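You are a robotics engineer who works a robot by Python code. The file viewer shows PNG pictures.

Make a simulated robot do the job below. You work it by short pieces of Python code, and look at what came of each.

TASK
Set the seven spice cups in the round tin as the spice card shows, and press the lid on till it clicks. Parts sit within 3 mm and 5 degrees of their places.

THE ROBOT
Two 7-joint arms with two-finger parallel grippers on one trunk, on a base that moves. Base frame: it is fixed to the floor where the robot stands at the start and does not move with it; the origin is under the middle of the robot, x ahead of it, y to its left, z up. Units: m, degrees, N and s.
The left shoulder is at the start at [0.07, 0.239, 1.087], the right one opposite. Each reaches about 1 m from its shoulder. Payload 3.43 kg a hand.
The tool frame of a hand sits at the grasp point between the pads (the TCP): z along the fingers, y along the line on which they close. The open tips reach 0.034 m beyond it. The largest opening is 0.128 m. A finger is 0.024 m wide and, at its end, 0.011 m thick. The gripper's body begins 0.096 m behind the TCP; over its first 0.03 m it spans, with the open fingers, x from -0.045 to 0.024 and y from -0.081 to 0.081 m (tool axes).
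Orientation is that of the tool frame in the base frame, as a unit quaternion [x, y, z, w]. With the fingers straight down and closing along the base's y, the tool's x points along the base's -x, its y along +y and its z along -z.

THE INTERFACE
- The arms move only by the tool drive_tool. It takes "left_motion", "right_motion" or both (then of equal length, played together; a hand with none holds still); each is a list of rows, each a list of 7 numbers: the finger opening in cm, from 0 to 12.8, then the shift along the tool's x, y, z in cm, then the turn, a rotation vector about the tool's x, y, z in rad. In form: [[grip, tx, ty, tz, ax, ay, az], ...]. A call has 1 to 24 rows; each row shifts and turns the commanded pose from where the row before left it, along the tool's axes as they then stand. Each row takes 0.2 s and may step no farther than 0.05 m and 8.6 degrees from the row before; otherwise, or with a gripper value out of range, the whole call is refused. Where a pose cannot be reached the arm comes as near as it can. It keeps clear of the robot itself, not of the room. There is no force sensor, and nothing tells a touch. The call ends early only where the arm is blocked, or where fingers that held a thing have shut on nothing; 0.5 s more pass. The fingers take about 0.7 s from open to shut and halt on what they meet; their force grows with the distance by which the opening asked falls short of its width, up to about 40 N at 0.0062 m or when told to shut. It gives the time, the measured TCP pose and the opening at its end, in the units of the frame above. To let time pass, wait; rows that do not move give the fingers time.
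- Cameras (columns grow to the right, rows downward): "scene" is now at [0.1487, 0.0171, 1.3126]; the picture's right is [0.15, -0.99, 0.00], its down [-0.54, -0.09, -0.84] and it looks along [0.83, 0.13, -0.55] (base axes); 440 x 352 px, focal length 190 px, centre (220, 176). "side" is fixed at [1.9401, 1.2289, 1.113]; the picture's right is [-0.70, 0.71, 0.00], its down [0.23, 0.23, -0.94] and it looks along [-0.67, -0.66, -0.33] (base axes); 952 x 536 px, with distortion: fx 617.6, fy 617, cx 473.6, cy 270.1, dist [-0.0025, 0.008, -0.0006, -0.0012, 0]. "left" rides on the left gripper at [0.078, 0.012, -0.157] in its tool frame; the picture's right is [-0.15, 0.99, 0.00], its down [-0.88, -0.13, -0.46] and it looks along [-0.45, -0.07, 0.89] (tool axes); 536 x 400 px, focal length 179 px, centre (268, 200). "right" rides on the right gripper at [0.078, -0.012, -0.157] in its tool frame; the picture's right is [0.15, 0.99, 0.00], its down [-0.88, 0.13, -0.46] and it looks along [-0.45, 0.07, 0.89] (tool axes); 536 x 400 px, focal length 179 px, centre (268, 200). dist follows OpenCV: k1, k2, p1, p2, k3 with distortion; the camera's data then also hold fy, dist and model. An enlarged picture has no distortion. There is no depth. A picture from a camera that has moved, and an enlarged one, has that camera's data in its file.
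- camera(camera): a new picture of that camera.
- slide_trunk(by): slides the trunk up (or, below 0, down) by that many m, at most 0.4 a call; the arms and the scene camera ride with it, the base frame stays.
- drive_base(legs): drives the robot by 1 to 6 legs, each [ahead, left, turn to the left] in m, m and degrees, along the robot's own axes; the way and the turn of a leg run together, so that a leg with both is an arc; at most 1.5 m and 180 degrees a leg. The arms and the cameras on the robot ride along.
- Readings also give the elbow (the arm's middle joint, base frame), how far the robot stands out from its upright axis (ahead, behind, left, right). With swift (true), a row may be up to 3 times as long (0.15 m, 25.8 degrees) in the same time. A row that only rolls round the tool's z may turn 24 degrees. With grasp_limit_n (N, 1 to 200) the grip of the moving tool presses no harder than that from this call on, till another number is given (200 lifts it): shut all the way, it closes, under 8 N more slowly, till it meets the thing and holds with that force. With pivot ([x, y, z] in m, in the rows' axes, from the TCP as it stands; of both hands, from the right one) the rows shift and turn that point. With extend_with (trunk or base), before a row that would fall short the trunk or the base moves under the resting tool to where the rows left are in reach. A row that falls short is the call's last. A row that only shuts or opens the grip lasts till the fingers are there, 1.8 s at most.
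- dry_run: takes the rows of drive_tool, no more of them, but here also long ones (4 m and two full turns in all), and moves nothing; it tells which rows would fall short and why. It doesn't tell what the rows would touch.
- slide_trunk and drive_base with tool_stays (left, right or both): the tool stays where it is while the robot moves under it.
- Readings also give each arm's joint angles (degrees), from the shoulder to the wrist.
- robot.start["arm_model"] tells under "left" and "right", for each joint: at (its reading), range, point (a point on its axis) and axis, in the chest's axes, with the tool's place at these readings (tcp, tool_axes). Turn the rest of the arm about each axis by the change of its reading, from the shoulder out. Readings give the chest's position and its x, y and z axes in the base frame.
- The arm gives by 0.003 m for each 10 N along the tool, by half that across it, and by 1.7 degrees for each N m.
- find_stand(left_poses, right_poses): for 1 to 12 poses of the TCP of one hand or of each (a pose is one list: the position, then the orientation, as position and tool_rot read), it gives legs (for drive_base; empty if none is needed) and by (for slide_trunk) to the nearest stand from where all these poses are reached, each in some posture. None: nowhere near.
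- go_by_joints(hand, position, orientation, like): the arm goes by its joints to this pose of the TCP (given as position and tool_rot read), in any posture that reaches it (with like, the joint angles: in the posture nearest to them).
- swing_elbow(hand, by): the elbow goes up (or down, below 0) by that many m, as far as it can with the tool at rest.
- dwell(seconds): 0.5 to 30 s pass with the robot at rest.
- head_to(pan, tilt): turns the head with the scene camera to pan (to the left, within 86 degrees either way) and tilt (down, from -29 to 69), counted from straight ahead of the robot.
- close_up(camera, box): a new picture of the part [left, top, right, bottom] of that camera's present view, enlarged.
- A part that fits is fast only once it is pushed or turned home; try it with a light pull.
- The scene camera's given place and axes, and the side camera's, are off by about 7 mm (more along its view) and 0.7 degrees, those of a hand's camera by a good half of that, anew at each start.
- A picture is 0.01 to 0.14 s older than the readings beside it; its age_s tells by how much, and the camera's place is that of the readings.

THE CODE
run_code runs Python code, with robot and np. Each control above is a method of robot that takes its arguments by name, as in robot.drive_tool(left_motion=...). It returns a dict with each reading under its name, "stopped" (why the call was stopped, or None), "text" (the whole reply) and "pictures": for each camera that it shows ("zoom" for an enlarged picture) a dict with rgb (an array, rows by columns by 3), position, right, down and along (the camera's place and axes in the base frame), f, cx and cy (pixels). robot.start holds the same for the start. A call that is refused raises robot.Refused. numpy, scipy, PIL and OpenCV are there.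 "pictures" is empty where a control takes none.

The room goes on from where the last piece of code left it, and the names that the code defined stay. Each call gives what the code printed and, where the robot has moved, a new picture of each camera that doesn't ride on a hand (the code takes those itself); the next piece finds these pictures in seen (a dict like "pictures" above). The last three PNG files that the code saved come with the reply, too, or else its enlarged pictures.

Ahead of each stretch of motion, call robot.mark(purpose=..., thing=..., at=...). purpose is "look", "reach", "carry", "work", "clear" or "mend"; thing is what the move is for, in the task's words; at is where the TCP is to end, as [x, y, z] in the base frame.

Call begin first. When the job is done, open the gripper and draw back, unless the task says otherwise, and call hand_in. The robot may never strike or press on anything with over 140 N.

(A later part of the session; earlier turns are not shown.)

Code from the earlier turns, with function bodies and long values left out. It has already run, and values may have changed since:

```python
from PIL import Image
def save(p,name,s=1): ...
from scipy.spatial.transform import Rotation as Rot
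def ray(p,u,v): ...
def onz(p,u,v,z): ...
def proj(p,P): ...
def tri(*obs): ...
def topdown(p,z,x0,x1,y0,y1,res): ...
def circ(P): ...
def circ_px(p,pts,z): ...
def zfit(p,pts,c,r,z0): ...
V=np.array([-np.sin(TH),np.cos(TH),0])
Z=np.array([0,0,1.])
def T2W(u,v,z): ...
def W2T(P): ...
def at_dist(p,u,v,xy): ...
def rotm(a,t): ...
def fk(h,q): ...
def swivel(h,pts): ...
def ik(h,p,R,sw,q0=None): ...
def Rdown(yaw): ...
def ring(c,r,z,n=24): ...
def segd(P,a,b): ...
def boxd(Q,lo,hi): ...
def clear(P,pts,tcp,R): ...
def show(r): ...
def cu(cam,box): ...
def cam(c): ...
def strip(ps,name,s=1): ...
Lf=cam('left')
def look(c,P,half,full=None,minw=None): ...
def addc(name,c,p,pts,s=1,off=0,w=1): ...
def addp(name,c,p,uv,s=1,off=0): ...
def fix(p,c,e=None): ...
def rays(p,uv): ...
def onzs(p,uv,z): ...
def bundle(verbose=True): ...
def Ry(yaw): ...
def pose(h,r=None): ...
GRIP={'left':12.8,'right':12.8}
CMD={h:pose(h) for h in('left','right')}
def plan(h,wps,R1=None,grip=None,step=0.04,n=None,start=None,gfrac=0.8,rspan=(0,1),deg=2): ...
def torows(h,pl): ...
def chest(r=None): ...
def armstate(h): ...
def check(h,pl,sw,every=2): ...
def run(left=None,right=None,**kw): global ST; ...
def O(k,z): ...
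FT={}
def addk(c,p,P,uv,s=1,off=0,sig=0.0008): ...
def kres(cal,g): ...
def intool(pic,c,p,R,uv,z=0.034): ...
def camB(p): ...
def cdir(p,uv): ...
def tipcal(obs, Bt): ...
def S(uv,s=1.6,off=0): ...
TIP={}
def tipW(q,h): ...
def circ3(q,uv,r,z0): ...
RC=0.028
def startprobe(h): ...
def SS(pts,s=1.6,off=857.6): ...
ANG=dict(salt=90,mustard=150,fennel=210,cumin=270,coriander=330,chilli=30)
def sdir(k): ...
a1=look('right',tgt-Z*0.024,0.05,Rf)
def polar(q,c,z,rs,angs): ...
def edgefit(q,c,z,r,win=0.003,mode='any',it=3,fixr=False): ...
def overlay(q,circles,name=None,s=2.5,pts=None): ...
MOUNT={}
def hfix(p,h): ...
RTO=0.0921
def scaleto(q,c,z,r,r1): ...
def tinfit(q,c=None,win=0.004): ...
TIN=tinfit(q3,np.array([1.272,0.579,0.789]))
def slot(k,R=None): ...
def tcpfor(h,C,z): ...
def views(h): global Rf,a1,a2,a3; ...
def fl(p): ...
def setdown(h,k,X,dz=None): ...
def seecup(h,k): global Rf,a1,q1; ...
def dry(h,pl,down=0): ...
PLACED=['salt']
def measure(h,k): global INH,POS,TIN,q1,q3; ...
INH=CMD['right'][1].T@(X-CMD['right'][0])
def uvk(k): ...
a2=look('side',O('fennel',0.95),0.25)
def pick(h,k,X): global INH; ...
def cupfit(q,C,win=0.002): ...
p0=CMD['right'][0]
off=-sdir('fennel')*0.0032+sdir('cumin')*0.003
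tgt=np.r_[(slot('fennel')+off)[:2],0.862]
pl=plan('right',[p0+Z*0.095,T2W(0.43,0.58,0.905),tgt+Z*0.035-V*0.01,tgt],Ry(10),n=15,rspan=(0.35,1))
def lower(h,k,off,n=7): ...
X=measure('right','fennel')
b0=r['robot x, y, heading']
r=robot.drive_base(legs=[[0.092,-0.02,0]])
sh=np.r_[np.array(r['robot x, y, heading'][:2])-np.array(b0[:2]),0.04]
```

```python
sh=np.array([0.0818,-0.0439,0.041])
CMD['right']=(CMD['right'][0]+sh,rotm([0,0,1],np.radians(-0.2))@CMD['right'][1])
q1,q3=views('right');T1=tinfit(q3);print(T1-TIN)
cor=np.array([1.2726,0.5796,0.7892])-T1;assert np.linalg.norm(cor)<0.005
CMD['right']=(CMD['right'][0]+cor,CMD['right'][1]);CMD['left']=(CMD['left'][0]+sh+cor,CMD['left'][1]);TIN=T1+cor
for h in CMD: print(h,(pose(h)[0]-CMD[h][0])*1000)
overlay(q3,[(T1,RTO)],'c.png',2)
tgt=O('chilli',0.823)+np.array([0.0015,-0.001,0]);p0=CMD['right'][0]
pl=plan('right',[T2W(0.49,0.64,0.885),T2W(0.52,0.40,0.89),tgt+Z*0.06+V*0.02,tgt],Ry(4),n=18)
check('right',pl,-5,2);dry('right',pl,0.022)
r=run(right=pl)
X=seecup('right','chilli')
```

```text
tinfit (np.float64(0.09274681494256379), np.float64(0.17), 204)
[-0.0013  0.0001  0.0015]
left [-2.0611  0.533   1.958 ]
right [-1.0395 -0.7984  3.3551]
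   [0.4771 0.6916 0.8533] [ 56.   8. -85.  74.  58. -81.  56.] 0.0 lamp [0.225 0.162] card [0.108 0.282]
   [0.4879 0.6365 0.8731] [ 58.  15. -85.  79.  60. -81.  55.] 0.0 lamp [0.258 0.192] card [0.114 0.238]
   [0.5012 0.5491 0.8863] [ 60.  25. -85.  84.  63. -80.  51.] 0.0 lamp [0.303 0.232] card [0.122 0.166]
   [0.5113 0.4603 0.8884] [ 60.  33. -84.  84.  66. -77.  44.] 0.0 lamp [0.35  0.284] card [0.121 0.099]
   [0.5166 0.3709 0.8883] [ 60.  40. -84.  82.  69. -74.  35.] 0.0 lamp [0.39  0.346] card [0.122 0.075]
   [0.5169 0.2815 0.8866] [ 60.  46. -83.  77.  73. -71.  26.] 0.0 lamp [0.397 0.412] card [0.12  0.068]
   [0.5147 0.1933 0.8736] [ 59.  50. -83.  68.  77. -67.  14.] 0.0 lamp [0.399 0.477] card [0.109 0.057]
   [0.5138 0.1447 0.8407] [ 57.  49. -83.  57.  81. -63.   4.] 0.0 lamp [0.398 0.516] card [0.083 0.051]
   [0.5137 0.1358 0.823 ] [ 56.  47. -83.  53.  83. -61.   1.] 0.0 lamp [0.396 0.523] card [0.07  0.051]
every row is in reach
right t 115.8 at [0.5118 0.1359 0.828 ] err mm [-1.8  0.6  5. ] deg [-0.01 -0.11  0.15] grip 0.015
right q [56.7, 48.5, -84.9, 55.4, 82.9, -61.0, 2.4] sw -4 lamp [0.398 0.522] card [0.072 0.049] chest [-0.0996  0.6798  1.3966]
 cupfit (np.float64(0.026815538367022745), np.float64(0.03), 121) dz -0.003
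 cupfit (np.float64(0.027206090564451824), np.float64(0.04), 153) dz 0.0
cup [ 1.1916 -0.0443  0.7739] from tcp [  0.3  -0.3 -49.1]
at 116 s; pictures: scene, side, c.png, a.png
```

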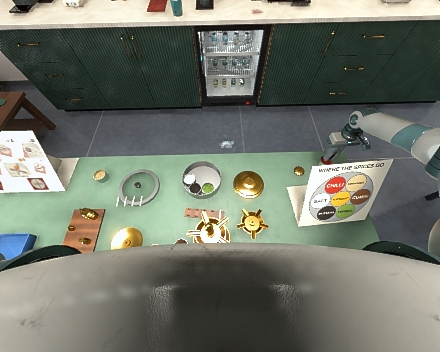

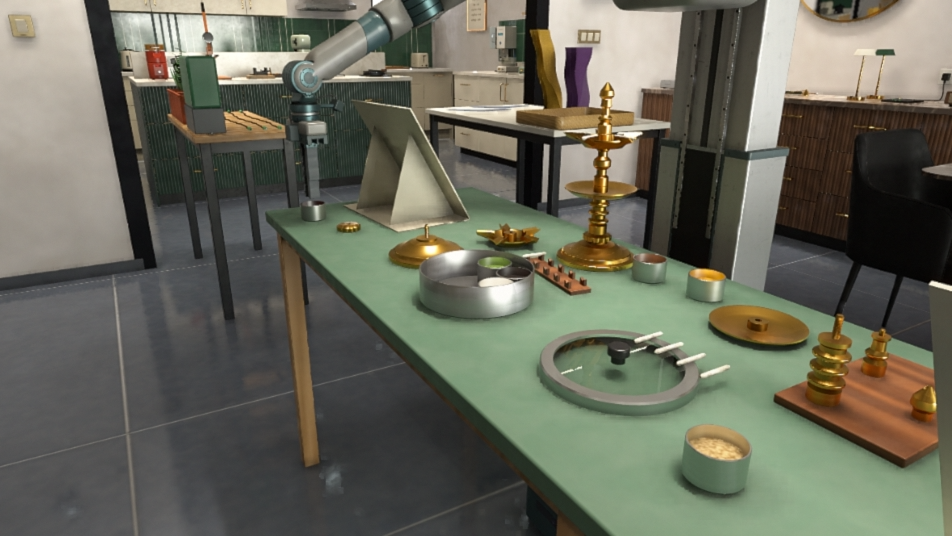

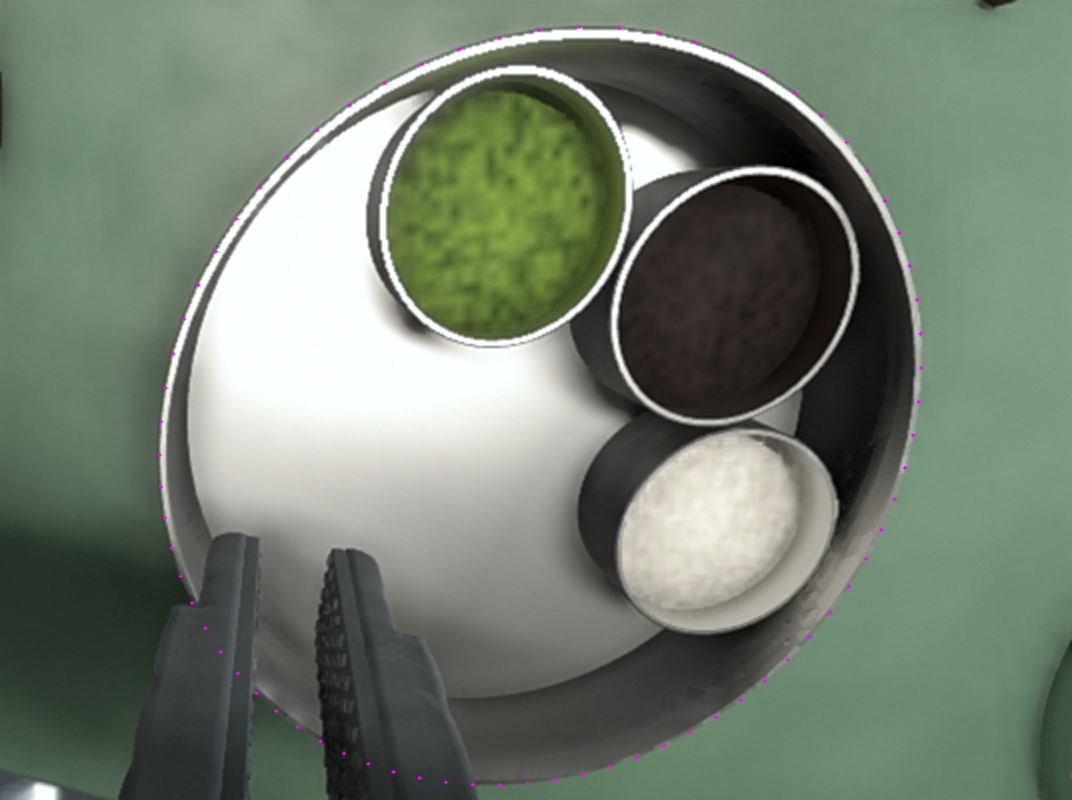

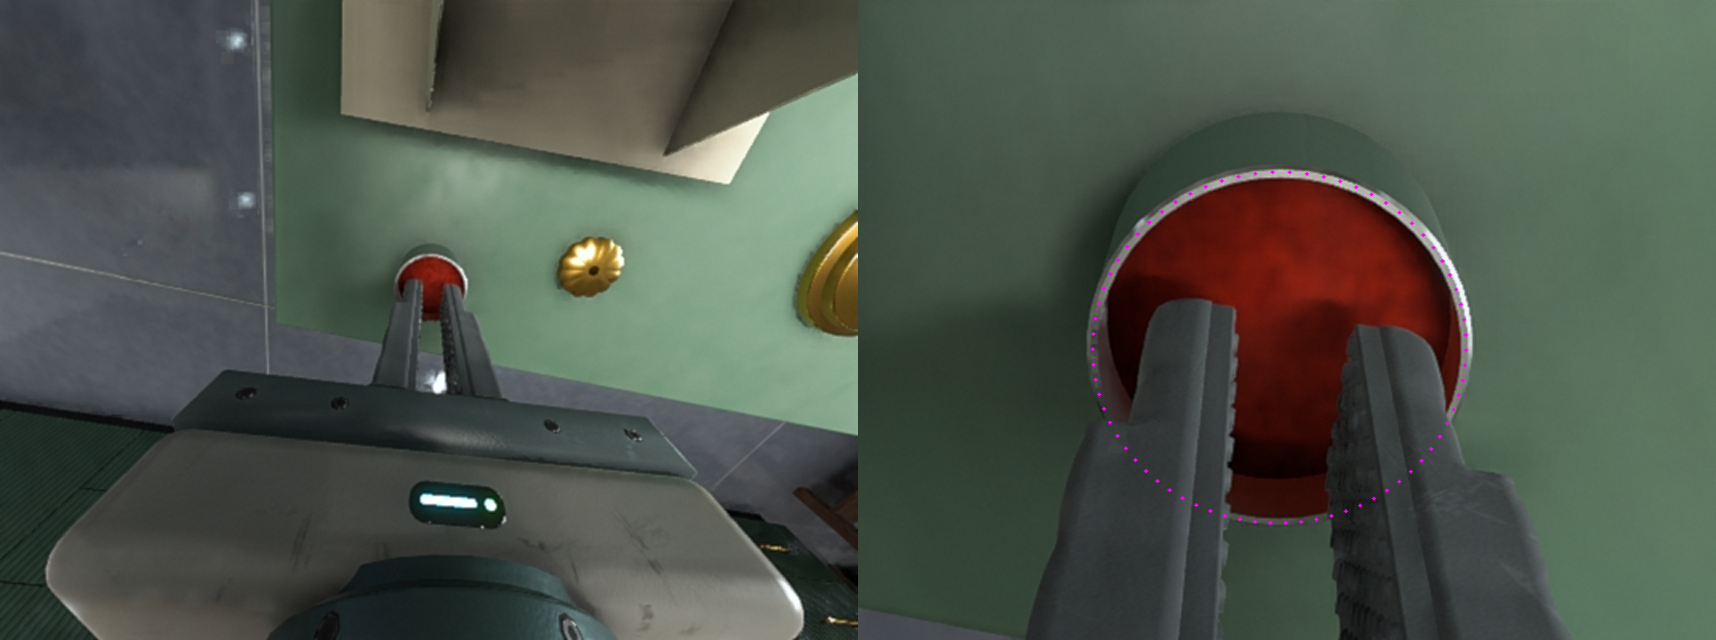

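```python
CMD['right']=(CMD['right'][0]+Z*0.002,CMD['right'][1]);X=X+Z*0.002;CMD['left']=(CMD['left'][0]+Z*0.001,CMD['left'][1])
ANG['chilli']=30.3;ANG['cumin']=269.7
pick('right','chilli',X)
p0=CMD['right'][0];off=-sdir('chilli')*0.0032+sdir('coriander')*0.003;tgt=np.r_[(slot('chilli')+off)[:2],0.862]
robot.mark(purpose='carry',thing='chilli spice cup',at=fl(tcpfor('right',slot('chilli'),0.804)))
pl=plan('right',[p0+Z*0.085+V*0.005,T2W(0.52,0.50,0.90),tgt+Z*0.035-V*0.02,tgt],Ry(30),n=21,rspan=(0.35,1))
check('right',pl,-5,3);dry('right',pl,0.06)
r=run(right=pl)
X=measure('right','chilli')
```

```text
right t 121.8 at [0.5117 0.1356 0.8019] err mm [-2.2  0.6  2. ] deg [-0.34  0.03 -0.08] grip 0.0286
right q [55.0, 45.7, -84.3, 50.4, 83.1, -59.4, 0.1] sw -4 lamp [0.395 0.522] card [0.057 0.051] chest [-0.0999  0.6801  1.3966]
   [0.5142 0.1476 0.8356] [ 57.  48. -83.  57.  81. -63.   5.] 0.0 lamp [0.398 0.514] card [0.08  0.052]
   [0.5158 0.2457 0.8846] [ 60.  49. -83.  75.  74. -70.  23.] 0.0 lamp [0.399 0.438] card [0.118 0.065]
   [0.5175 0.3788 0.8947] [ 61.  40. -84.  83.  69. -75.  37.] 0.0 lamp [0.391 0.342] card [0.127 0.079]
   [0.5138 0.5124 0.8981] [ 61.  28. -84.  84.  65. -79.  42.] 0.0 lamp [0.332 0.265] card [0.131 0.137]
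   [0.5014 0.6454 0.8983] [ 61.  14. -85.  79.  63. -82.  43.] 0.0 lamp [0.277 0.215] card [0.129 0.244]
   [0.4883 0.7556 0.8834] [ 59.  -0. -86.  67.  60. -82.  39.] 0.0 lamp [0.232 0.178] card [0.15  0.339]
   [0.486  0.7862 0.862 ] [ 58.  -5. -86.  60.  59. -80.  35.] 0.0 lamp [0.21  0.175] card [0.167 0.365]
every row is in reach
right t 128.0 at [0.4828 0.7849 0.8633] err mm [-3.4 -0.5  1.3] deg [-0.39  0.3  -0.24] grip 0.0286
right q [62.2, -4.0, -94.3, 62.4, 65.6, -75.9, 39.4] sw 5 lamp [0.222 0.173] card [0.18  0.365] chest [-0.099   0.6823  1.3965]
 tinfit (np.float64(0.09295011163241204), np.float64(0.14), 208)
 cupfit (np.float64(0.02725089078896784), np.float64(0.05), 137) dz 0.0004
tin [1.2735 0.5795 0.7914] cup rel [50.7 26.9 46. ] err to slot [-1.9 -2.9] in tool [ 0.0001 -0.0001  0.0246]
   salt R 60.0 ang 90.6 r 28.7 (np.float64(0.07), 235)
   mustard R 60.3 ang 149.9 r 27.4 (np.float64(0.04), 240)
   fennel R 59.3 ang 209.7 r 27.3 (np.float64(0.05), 240)
at 132 s; pictures: scene, side, a.png, b.png
```

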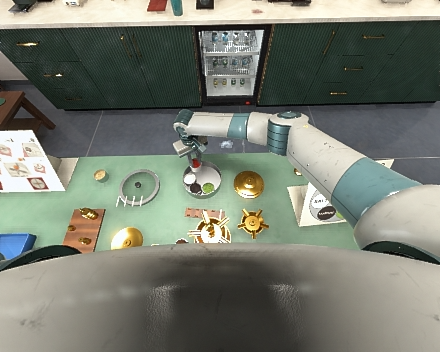

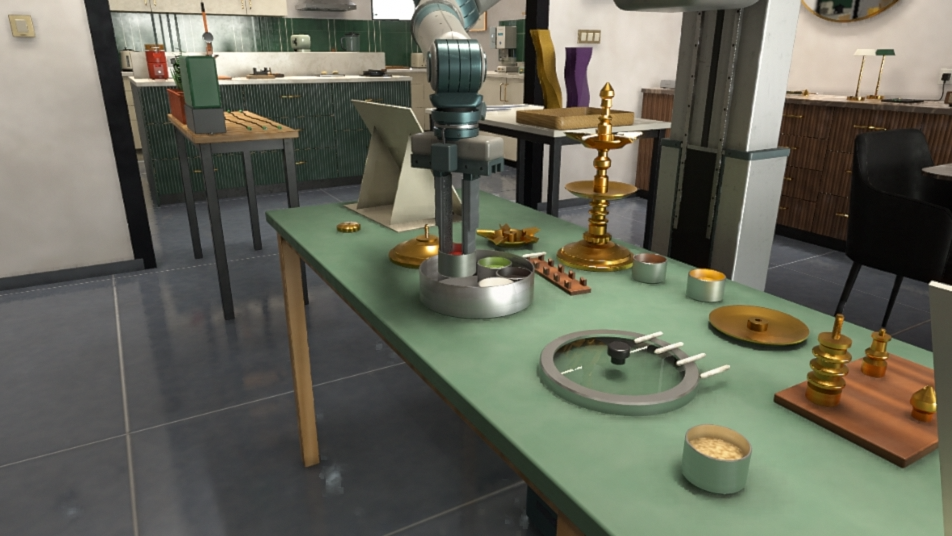

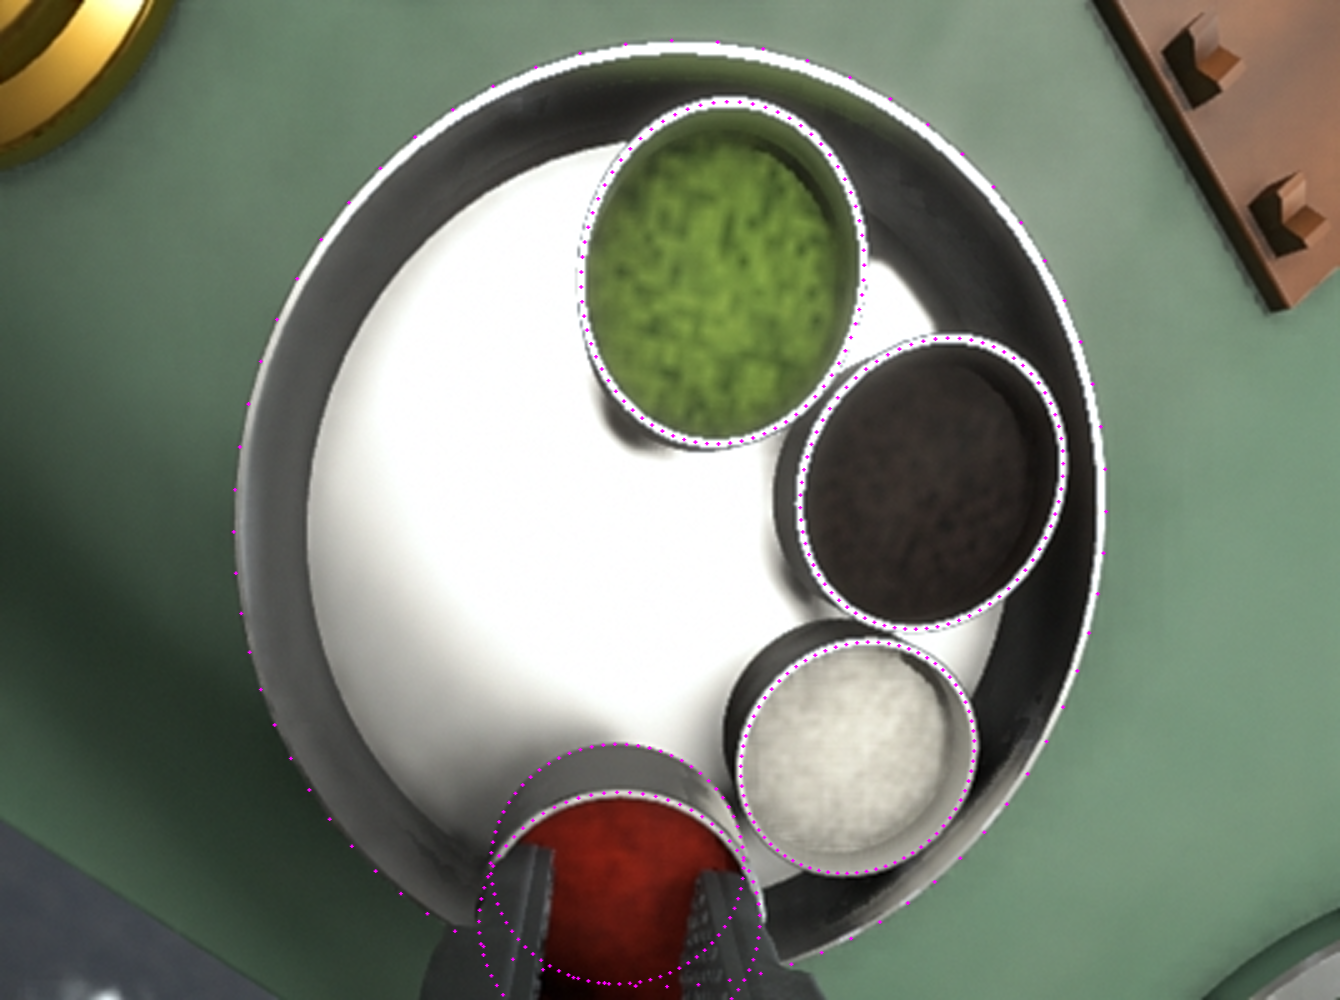

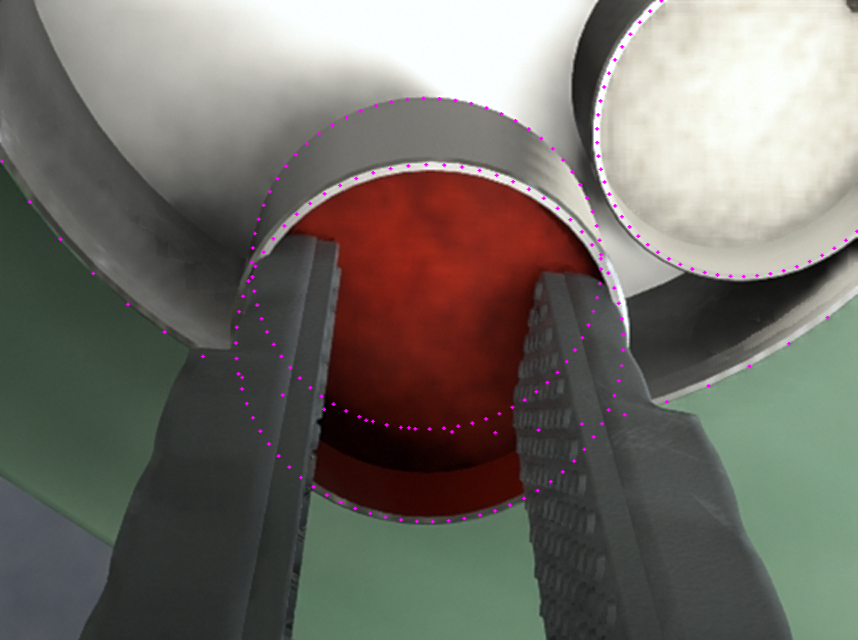

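```python
TIN[2]=0.7905
r=lower('right','chilli',off)
X=measure('right','chilli')
```

```text
right t 135.6 at [0.4863 0.7867 0.8061] err mm [-1.2 -1.6 -1.5] deg [-0.39  0.3  -0.24] grip 0.0286
right q [57.9, -7.4, -94.8, 51.8, 63.9, -70.9, 34.0] sw 5 lamp [0.192 0.173] card [0.179 0.368] chest [-0.0989  0.6825  1.3965]
 tinfit (np.float64(0.09242348647502777), np.float64(0.17), 186)
 cupfit (np.float64(0.027200940746055453), np.float64(0.06), 140) dz 0.0
tin [1.2725 0.5794 0.7911] cup rel [52.7 29.7 -8.1] err to slot [ 0.7 -0.8] in tool [ 0.0001 -0.0001  0.0246]
   salt R 60.0 ang 90.5 r 28.7 (np.float64(0.06), 238)
   mustard R 60.2 ang 149.9 r 27.5 (np.float64(0.04), 240)
   fennel R 59.3 ang 209.9 r 28.6 (np.float64(0.06), 221)
at 139 s; pictures: scene, side, a.png, b.png
```

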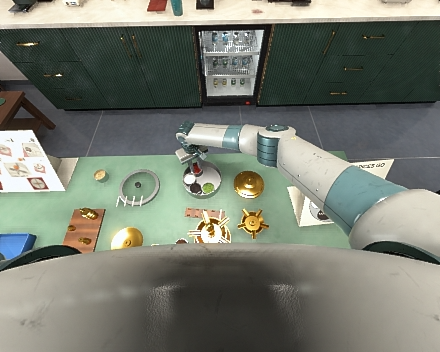

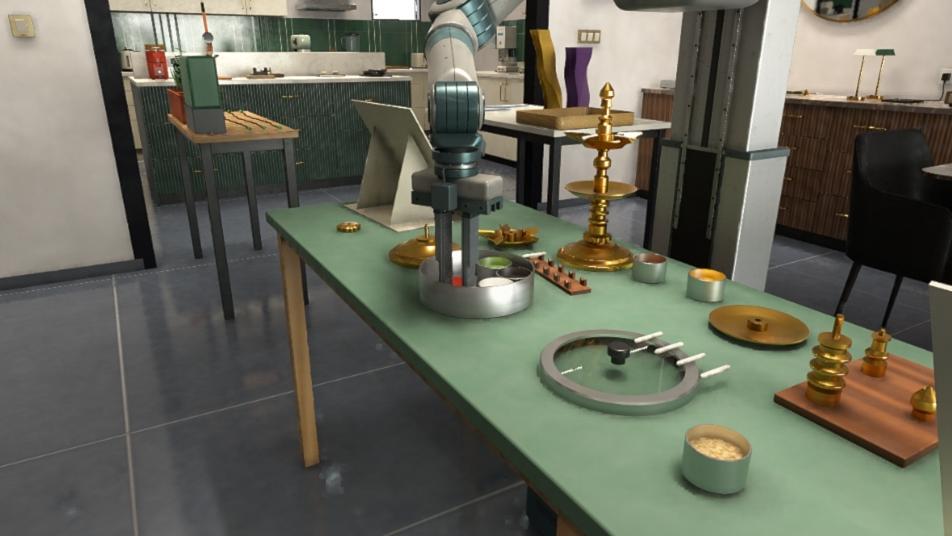

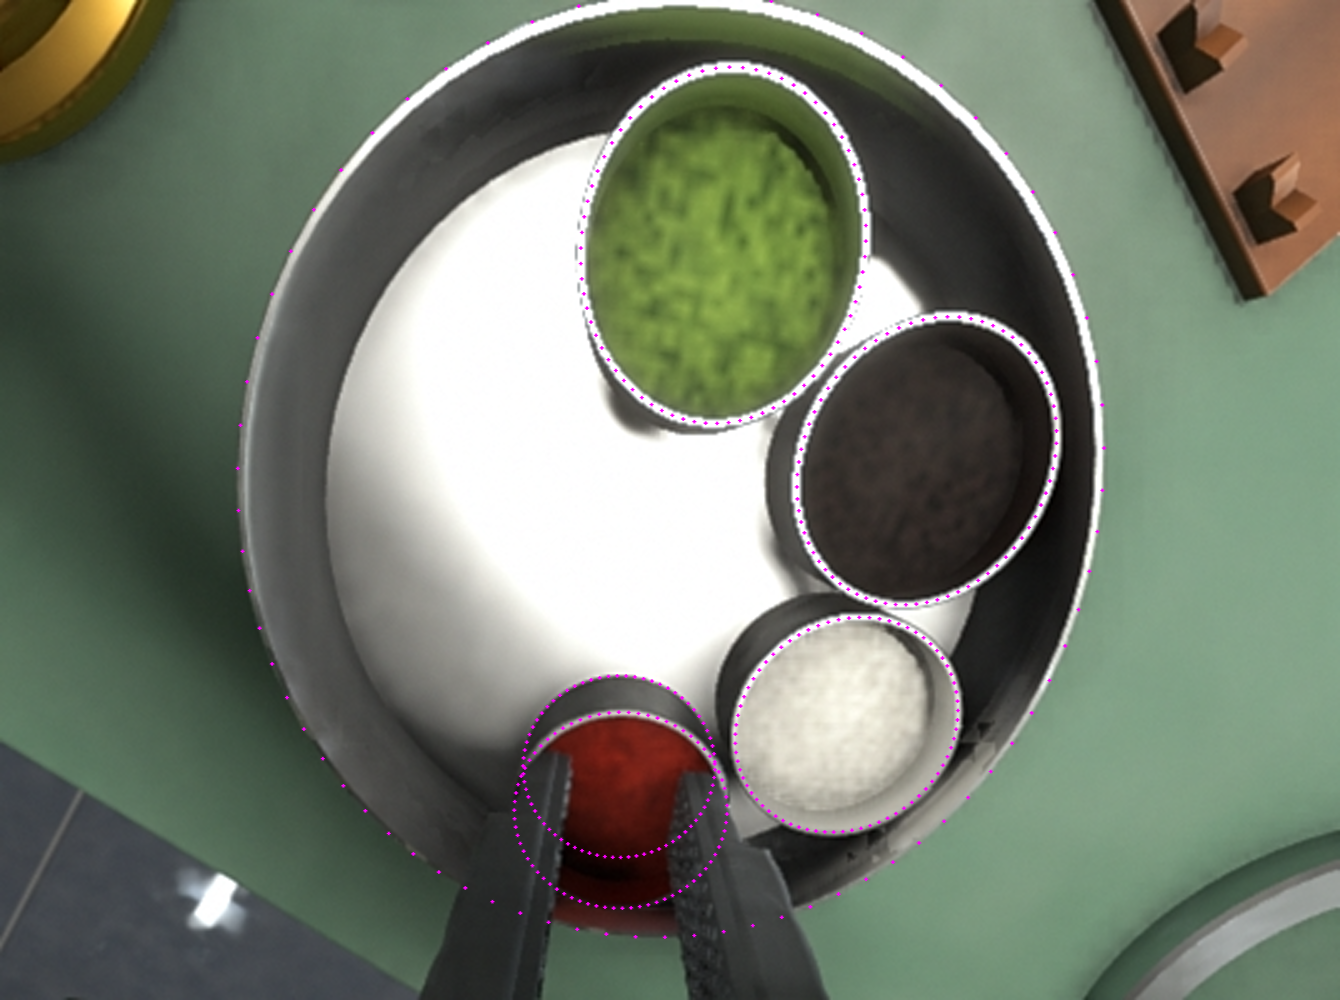

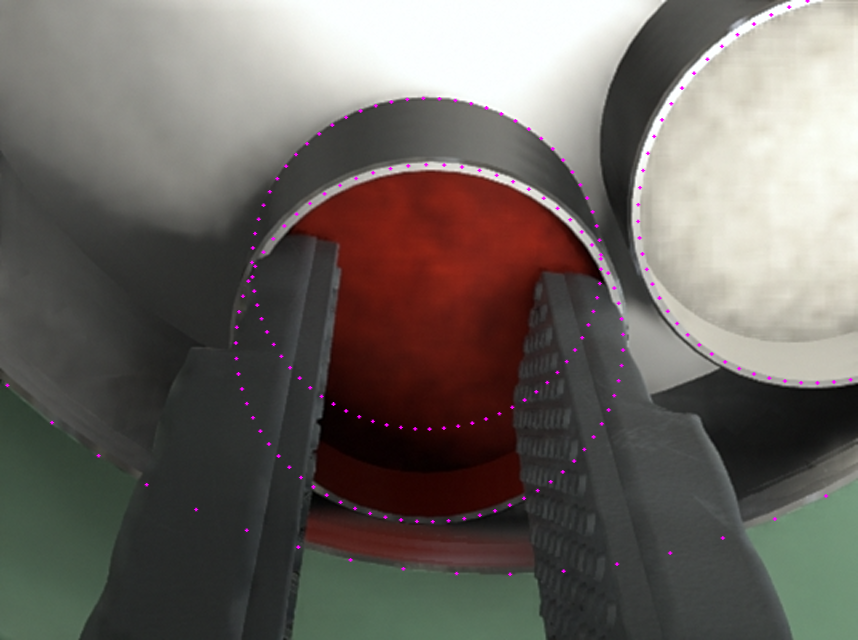

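```python
r=setdown('right','chilli',X,dz=-0.0018);assert r['right_gripper_width']<0.018
PLACED.append('chilli')
Rl=CMD['left'][1]
MOUNT['left']=Rot.from_matrix([Rl.T@camB(fix(p,'left')) for p in(Lf,cam('left'))]).mean().as_matrix()
p0=CMD['right'][0];tgt=O('cumin',0.826)+V*0.025
robot.mark(purpose='reach',thing='cumin spice cup',at=fl(O('cumin',0.801)))
plr=plan('right',[p0+Z*0.04,p0+Z*0.14,T2W(0.46,0.43,1.05)],n=22)
pll=plan('left',[tgt+Z*0.10+V*0.10,tgt],Ry(-85),grip=1.5,n=22,rspan=(0,0.75),gfrac=0.7)
check('right',plr,0,4);check('left',pll,15,2)
d=robot.dry_run(left_motion=torows('left',pll),right_motion=torows('right',plr))['text'];print(d);assert d.startswith('every')
r=run(left=pll,right=plr)
Lf=cam('left');a1=look('left',O('cumin',0.78)+V*0.01,0.05,Lf);strip([Lf,a1],'a.png',1.6)
strip([FT['left'][0][0],FT['left'][1][0]],'b.png',1.6)
a2=look('side',O('cumin',0.9),0.3);save(a2,'c.png',1.5)
```

```text
set [-0.7  0.8 -1.8]
right t 141.5 at [0.4856 0.7873 0.8061] err mm [-1.  -1.7  0.3] deg [-0.39  0.3  -0.24] grip 0.0152
right q [57.7, -7.6, -94.8, 51.4, 63.9, -70.9, 33.8] sw 5 lamp [0.19  0.173] card [0.18  0.368] chest [-0.0991  0.6825  1.3965]
   [0.4862 0.7892 0.8166] [ 56.  -8. -90.  52.  60. -73.  32.] 0.0 lamp [0.189 0.173] card [0.176 0.368]
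   [0.4861 0.7878 0.9023] [ 63.  -3. -90.  66.  65. -81.  40.] 0.0 lamp [0.243 0.187] card [0.185 0.37 ]
   [0.4789 0.6891 0.9637] [ 69.  12. -90.  86.  70. -84.  44.] 0.0 lamp [0.297 0.213] card [0.18  0.289]
   [0.4708 0.5785 1.0042] [ 73.  26. -90.  99.  74. -85.  42.] 0.0 lamp [0.342 0.243] card [0.213 0.218]
   [0.463  0.4711 1.0379] [ 76.  40. -90. 106.  77. -84.  35.] 0.0 lamp [0.393 0.285] card [0.241 0.134]
   [0.46 0.43 1.05] [ 77.  45. -90. 108.  79. -84.  32.] 0.0 lamp [0.399 0.309] card [0.25  0.105]
   [0.2005 1.2983 1.313 ] [  83.  107.  -59.  116.  103. -111.    9.] 0.0 lamp [0.361 0.567] card [0.727 0.963]
   [0.1945 1.2698 1.2798] [  81.  109.  -63.  123.  103. -104.    6.] 0.0 lamp [0.361 0.525] card [0.727 0.924]
   [0.1846 1.2221 1.2245] [ 73. 111. -66. 133. 100. -91.   1.] 0.0 lamp [0.361 0.456] card [0.727 0.864]
   [0.1741 1.1696 1.1638] [ 55. 111. -64. 142.  91. -76.  -2.] 0.0 lamp [0.361 0.383] card [0.727 0.806]
   [0.1639 1.1169 1.1032] [ 26. 106. -52. 144.  83. -64.  -5.] 0.013 lamp [0.361 0.313] card [0.727 0.756]
   [0.1542 1.0639 1.0427] [-28. 102. -11. 144.  71. -57.  -3.] 0.023 lamp [0.361 0.249] card [0.727 0.708]
   [0.1452 1.0106 0.9824] [  93.   72. -143.  144.   54.  -60.    3.] 0.024 lamp [0.287 0.193] card [0.681 0.652]
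   [0.1373 0.9568 0.9224] [  63.   61. -122.  144.   37.  -72.   12.] 0.012 lamp [0.196 0.132] card [0.609 0.594]
   [0.1317 0.9071 0.8684] [  48.   51. -114.  140.   28.  -80.   18.] 0.0 lamp [0.126 0.076] card [0.559 0.542]
   [0.1298 0.8766 0.8365] [  43.   46. -112.  135.   27.  -81.   18.] 0.0 lamp [0.082 0.046] card [0.526 0.51 ]
   [0.1296 0.8663 0.826 ] [  42.   44. -111.  133.   27.  -81.   18.] 0.0 lamp [0.068 0.037] card [0.515 0.499]
left hand would fall short: row 9, 10, 11, 12, 13, 14, 15 (row 9: joint 4 at its end (1 is at the shoulder); short by 0.021 m and 3.0 degrees; another posture of the arm reaches the last pose; with extend_with the robot looks for a place from which the rows are in reach)
Traceback (most recent call last):
  File "code45", line 11, in <module>
    d=robot.dry_run(left_motion=torows('left',pll),right_motion=torows('right',plr))['text'];print(d);assert d.startswith('every')
                                                                                                             ~~~~~~~~~~~~^^^^^^^^^
AssertionError
at 142 s; pictures: scene, side
```

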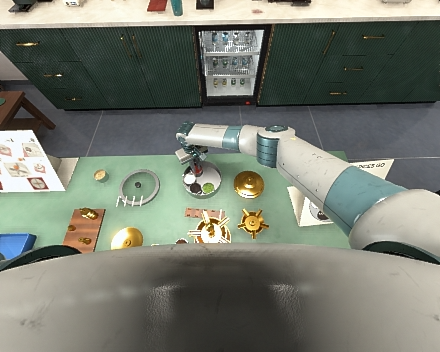

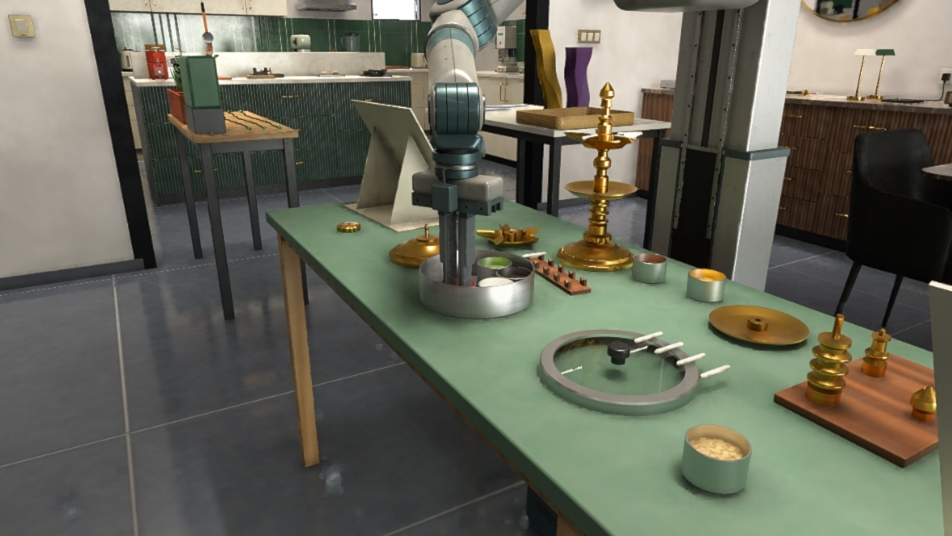

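```python
pll=plan('left',[T2W(0.26,1.15,1.04),T2W(0.19,0.94,0.865),tgt],Ry(-85),grip=1.5,n=22,rspan=(0,0.75),gfrac=0.7)
check('left',pll,15,2)
d=robot.dry_run(left_motion=torows('left',pll),right_motion=torows('right',plr))['text'];print(d);assert d.startswith('every')
r=run(left=pll,right=plr)
Lf=cam('left');a1=look('left',O('cumin',0.78)+V*0.01,0.05,Lf);strip([Lf,a1],'a.png',1.6)
strip([FT['left'][0][0],FT['left'][1][0]],'b.png',1.6)
a2=look('side',O('cumin',0.9),0.3);save(a2,'c.png',1.5)
```

```text
[0.2052 1.3004 1.3108] [  81.  106.  -59.  115.  102. -110.    9.] 0.0 lamp [0.361 0.568] card [0.727 0.964]
   [0.2127 1.2779 1.2711] [  75.  108.  -61.  120.  102. -101.    5.] 0.0 lamp [0.361 0.53 ] card [0.727 0.926]
   [0.2238 1.2391 1.2055] [ 59. 108. -60. 127.  98. -86.  -1.] 0.0 lamp [0.361 0.469] card [0.727 0.867]
   [0.2331 1.194  1.1344] [ 34. 106. -50. 132.  90. -71.  -4.] 0.0 lamp [0.361 0.404] card [0.727 0.808]
   [0.238  1.1457 1.065 ] [ -6. 102. -24. 135.  77. -61.  -3.] 0.0 lamp [0.361 0.339] card [0.727 0.756]
   [0.2358 1.0925 0.9991] [ 110.   81. -147.  137.   64.  -63.   -2.] 0.0 lamp [0.361 0.27 ] card [0.727 0.71 ]
   [0.2206 1.0322 0.9419] [  85.   70. -134.  137.   49.  -61.    3.] 0.0 lamp [0.277 0.207] card [0.668 0.652]
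   [0.1943 0.9688 0.8923] [  64.   60. -121.  137.   39.  -68.    8.] 0.0 lamp [0.193 0.141] card [0.602 0.591]
   [0.1622 0.9113 0.8525] [  51.   51. -114.  135.   32.  -75.   15.] 0.0 lamp [0.119 0.079] card [0.55  0.538]
   [0.1384 0.8774 0.832 ] [  44.   46. -112.  134.   28.  -79.   18.] 0.0 lamp [0.079 0.046] card [0.523 0.508]
   [0.1296 0.8663 0.826 ] [  42.   44. -111.  133.   27.  -81.   18.] 0.0 lamp [0.068 0.037] card [0.515 0.499]
every row is in reach
left t 147.0 at [0.13   0.8637 0.8271] err mm [-0.3 -2.6  1.1] deg [-0.16  0.01  0.21] grip 0.0151
left q [16.2, 45.5, -79.3, 134.0, 23.5, -91.0, -1.2] sw -8 lamp [0.068 0.035] card [0.514 0.497] chest [-0.0986  0.6797  1.3955]
right t 147.0 at [0.4588 0.428  1.0515] err mm [-1.7 -1.6  1.5] deg [-0.26  0.2  -0.24] grip 0.0152
right q [75.4, 45.5, -86.6, 108.6, 77.7, -86.6, 32.1] sw -2 lamp [0.399 0.31 ] card [0.248 0.103] chest [-0.0986  0.6797  1.3955]
at 147 s; pictures: scene, side, a.png, b.png, c.png
```

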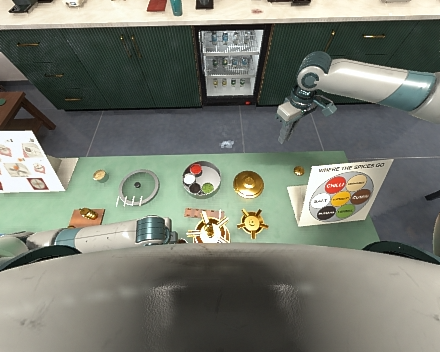

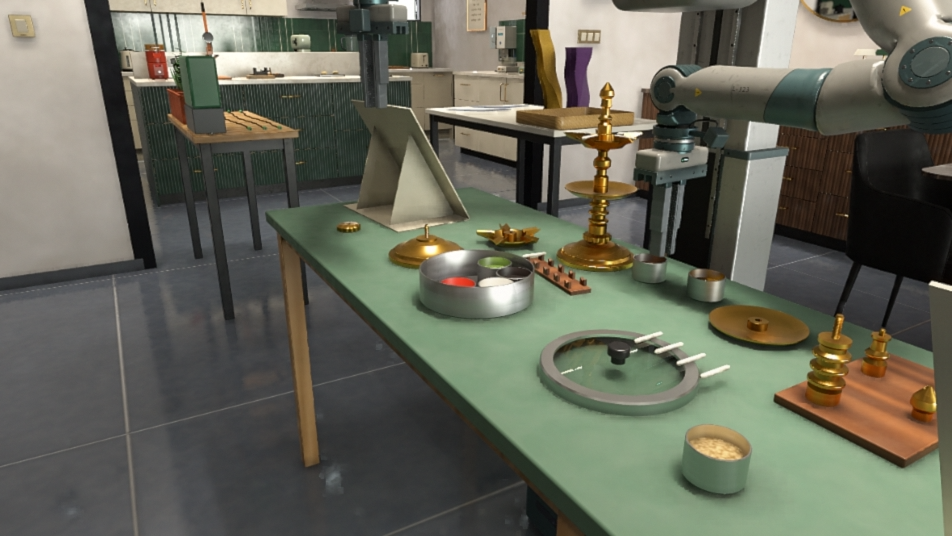

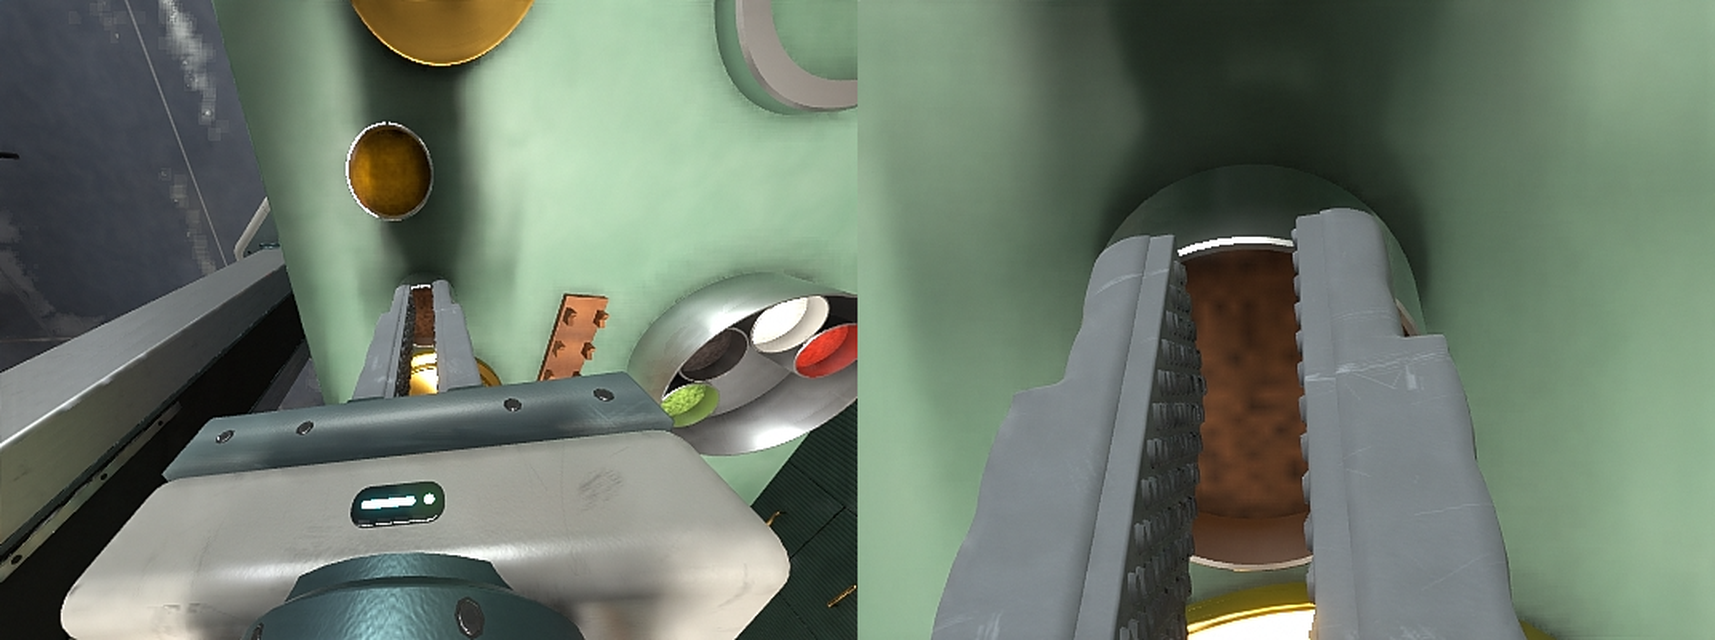

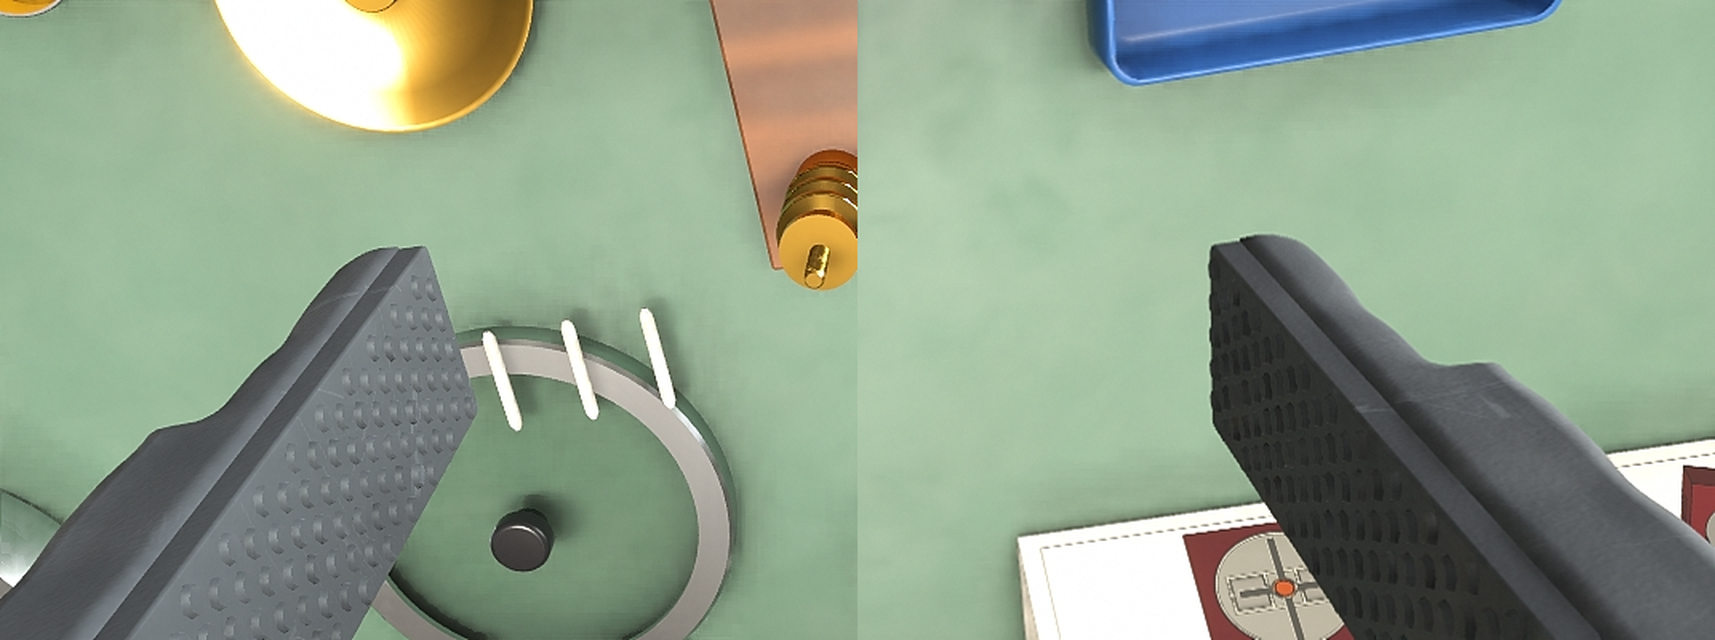

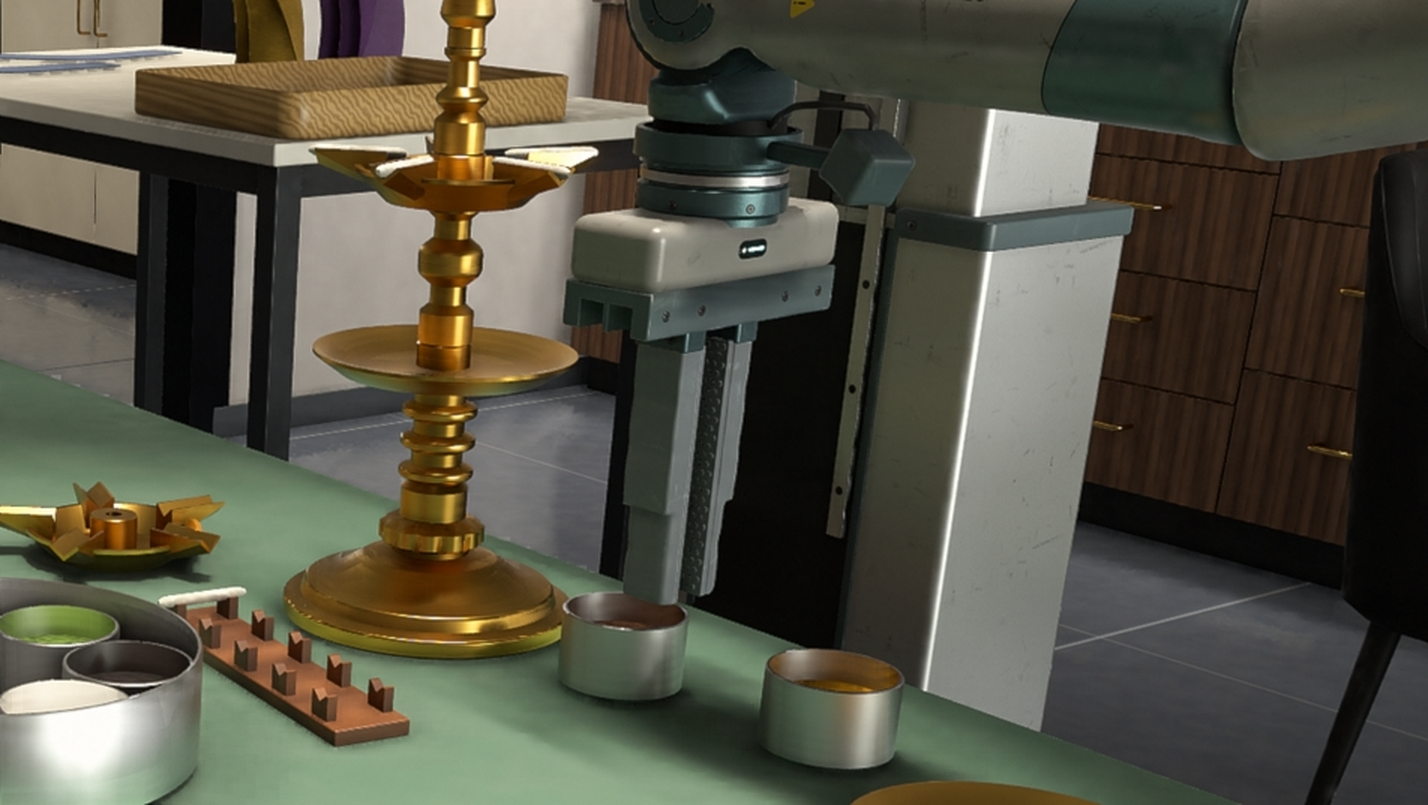

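```python
(f0,_,_,w),(f1,_,_,_)=FT['left']
Rl=CMD['left'][1]
MOUNT['left']=Rot.from_matrix([MOUNT['left'],MOUNT['left'],Rl.T@camB(fix(a1,'left'))]).mean().as_matrix()
TIP['left']=tipcal([(f0,S((424,247)),1,-1,w),(f0,S((476,414)),-1,-1,w),(f1,S((1212,245),off=857.6),1,1,w),(f1,S((1213,423),off=857.6),-1,1,w),(a1,S((1173,235),off=857.6),1,-1,0.0151),(a1,S((1297,216),off=857.6),1,1,0.0151)],MOUNT['left'])
q1=hfix(a1,'left')
uv=SS([(1182,252),(1240,241),(1290,244),(1403,312),(1195,560),(1250,568),(1305,565)])
X,e=circ3(q1,uv,RC,0.777);print(X,e,W2T(X),(X-CMD['left'][0])*1000)
qt=hfix(look('left',O('turmeric',0.777),0.04,Lf),'left');Xt=cupfit(qt,O('turmeric',0.777),0.006);print('turmeric',Xt,W2T(Xt))
Image.fromarray(np.hstack([overlay(q1,[(X,RC),(X-Z*0.034,0.029)],s=1.6),overlay(qt,[(Xt,RC)],s=1.6)])).save('a.png')
g1=look('scene',T2W(0.14,0.80,0.975),0.08);save(g1,'b.png',2)
```

```text
[-0.0035 -0.0162  0.2127  0.0008  0.0031  0.0031  0.0117  0.0009] [0.0432 0.1789 0.1753] [ 0.1  0.6  0.6 -0.3  0.3  0.4 -0.9 -0.5 -0.8  0.7  0.8 -0.2 -0.1 -0.1  0.7]
[0.9983 0.7375 0.7783] 0.00019784297401244478 [0.1286 0.8427 0.7783] [ -6.9142 -22.5397 -47.7099]
 cupfit (np.float64(0.028564513935805166), np.float64(0.11), 185) dz 0.0101
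turmeric [1.0108 0.844  0.7871] [0.1137 0.9489 0.7871]
at 147 s; pictures: a.png, b.png
```

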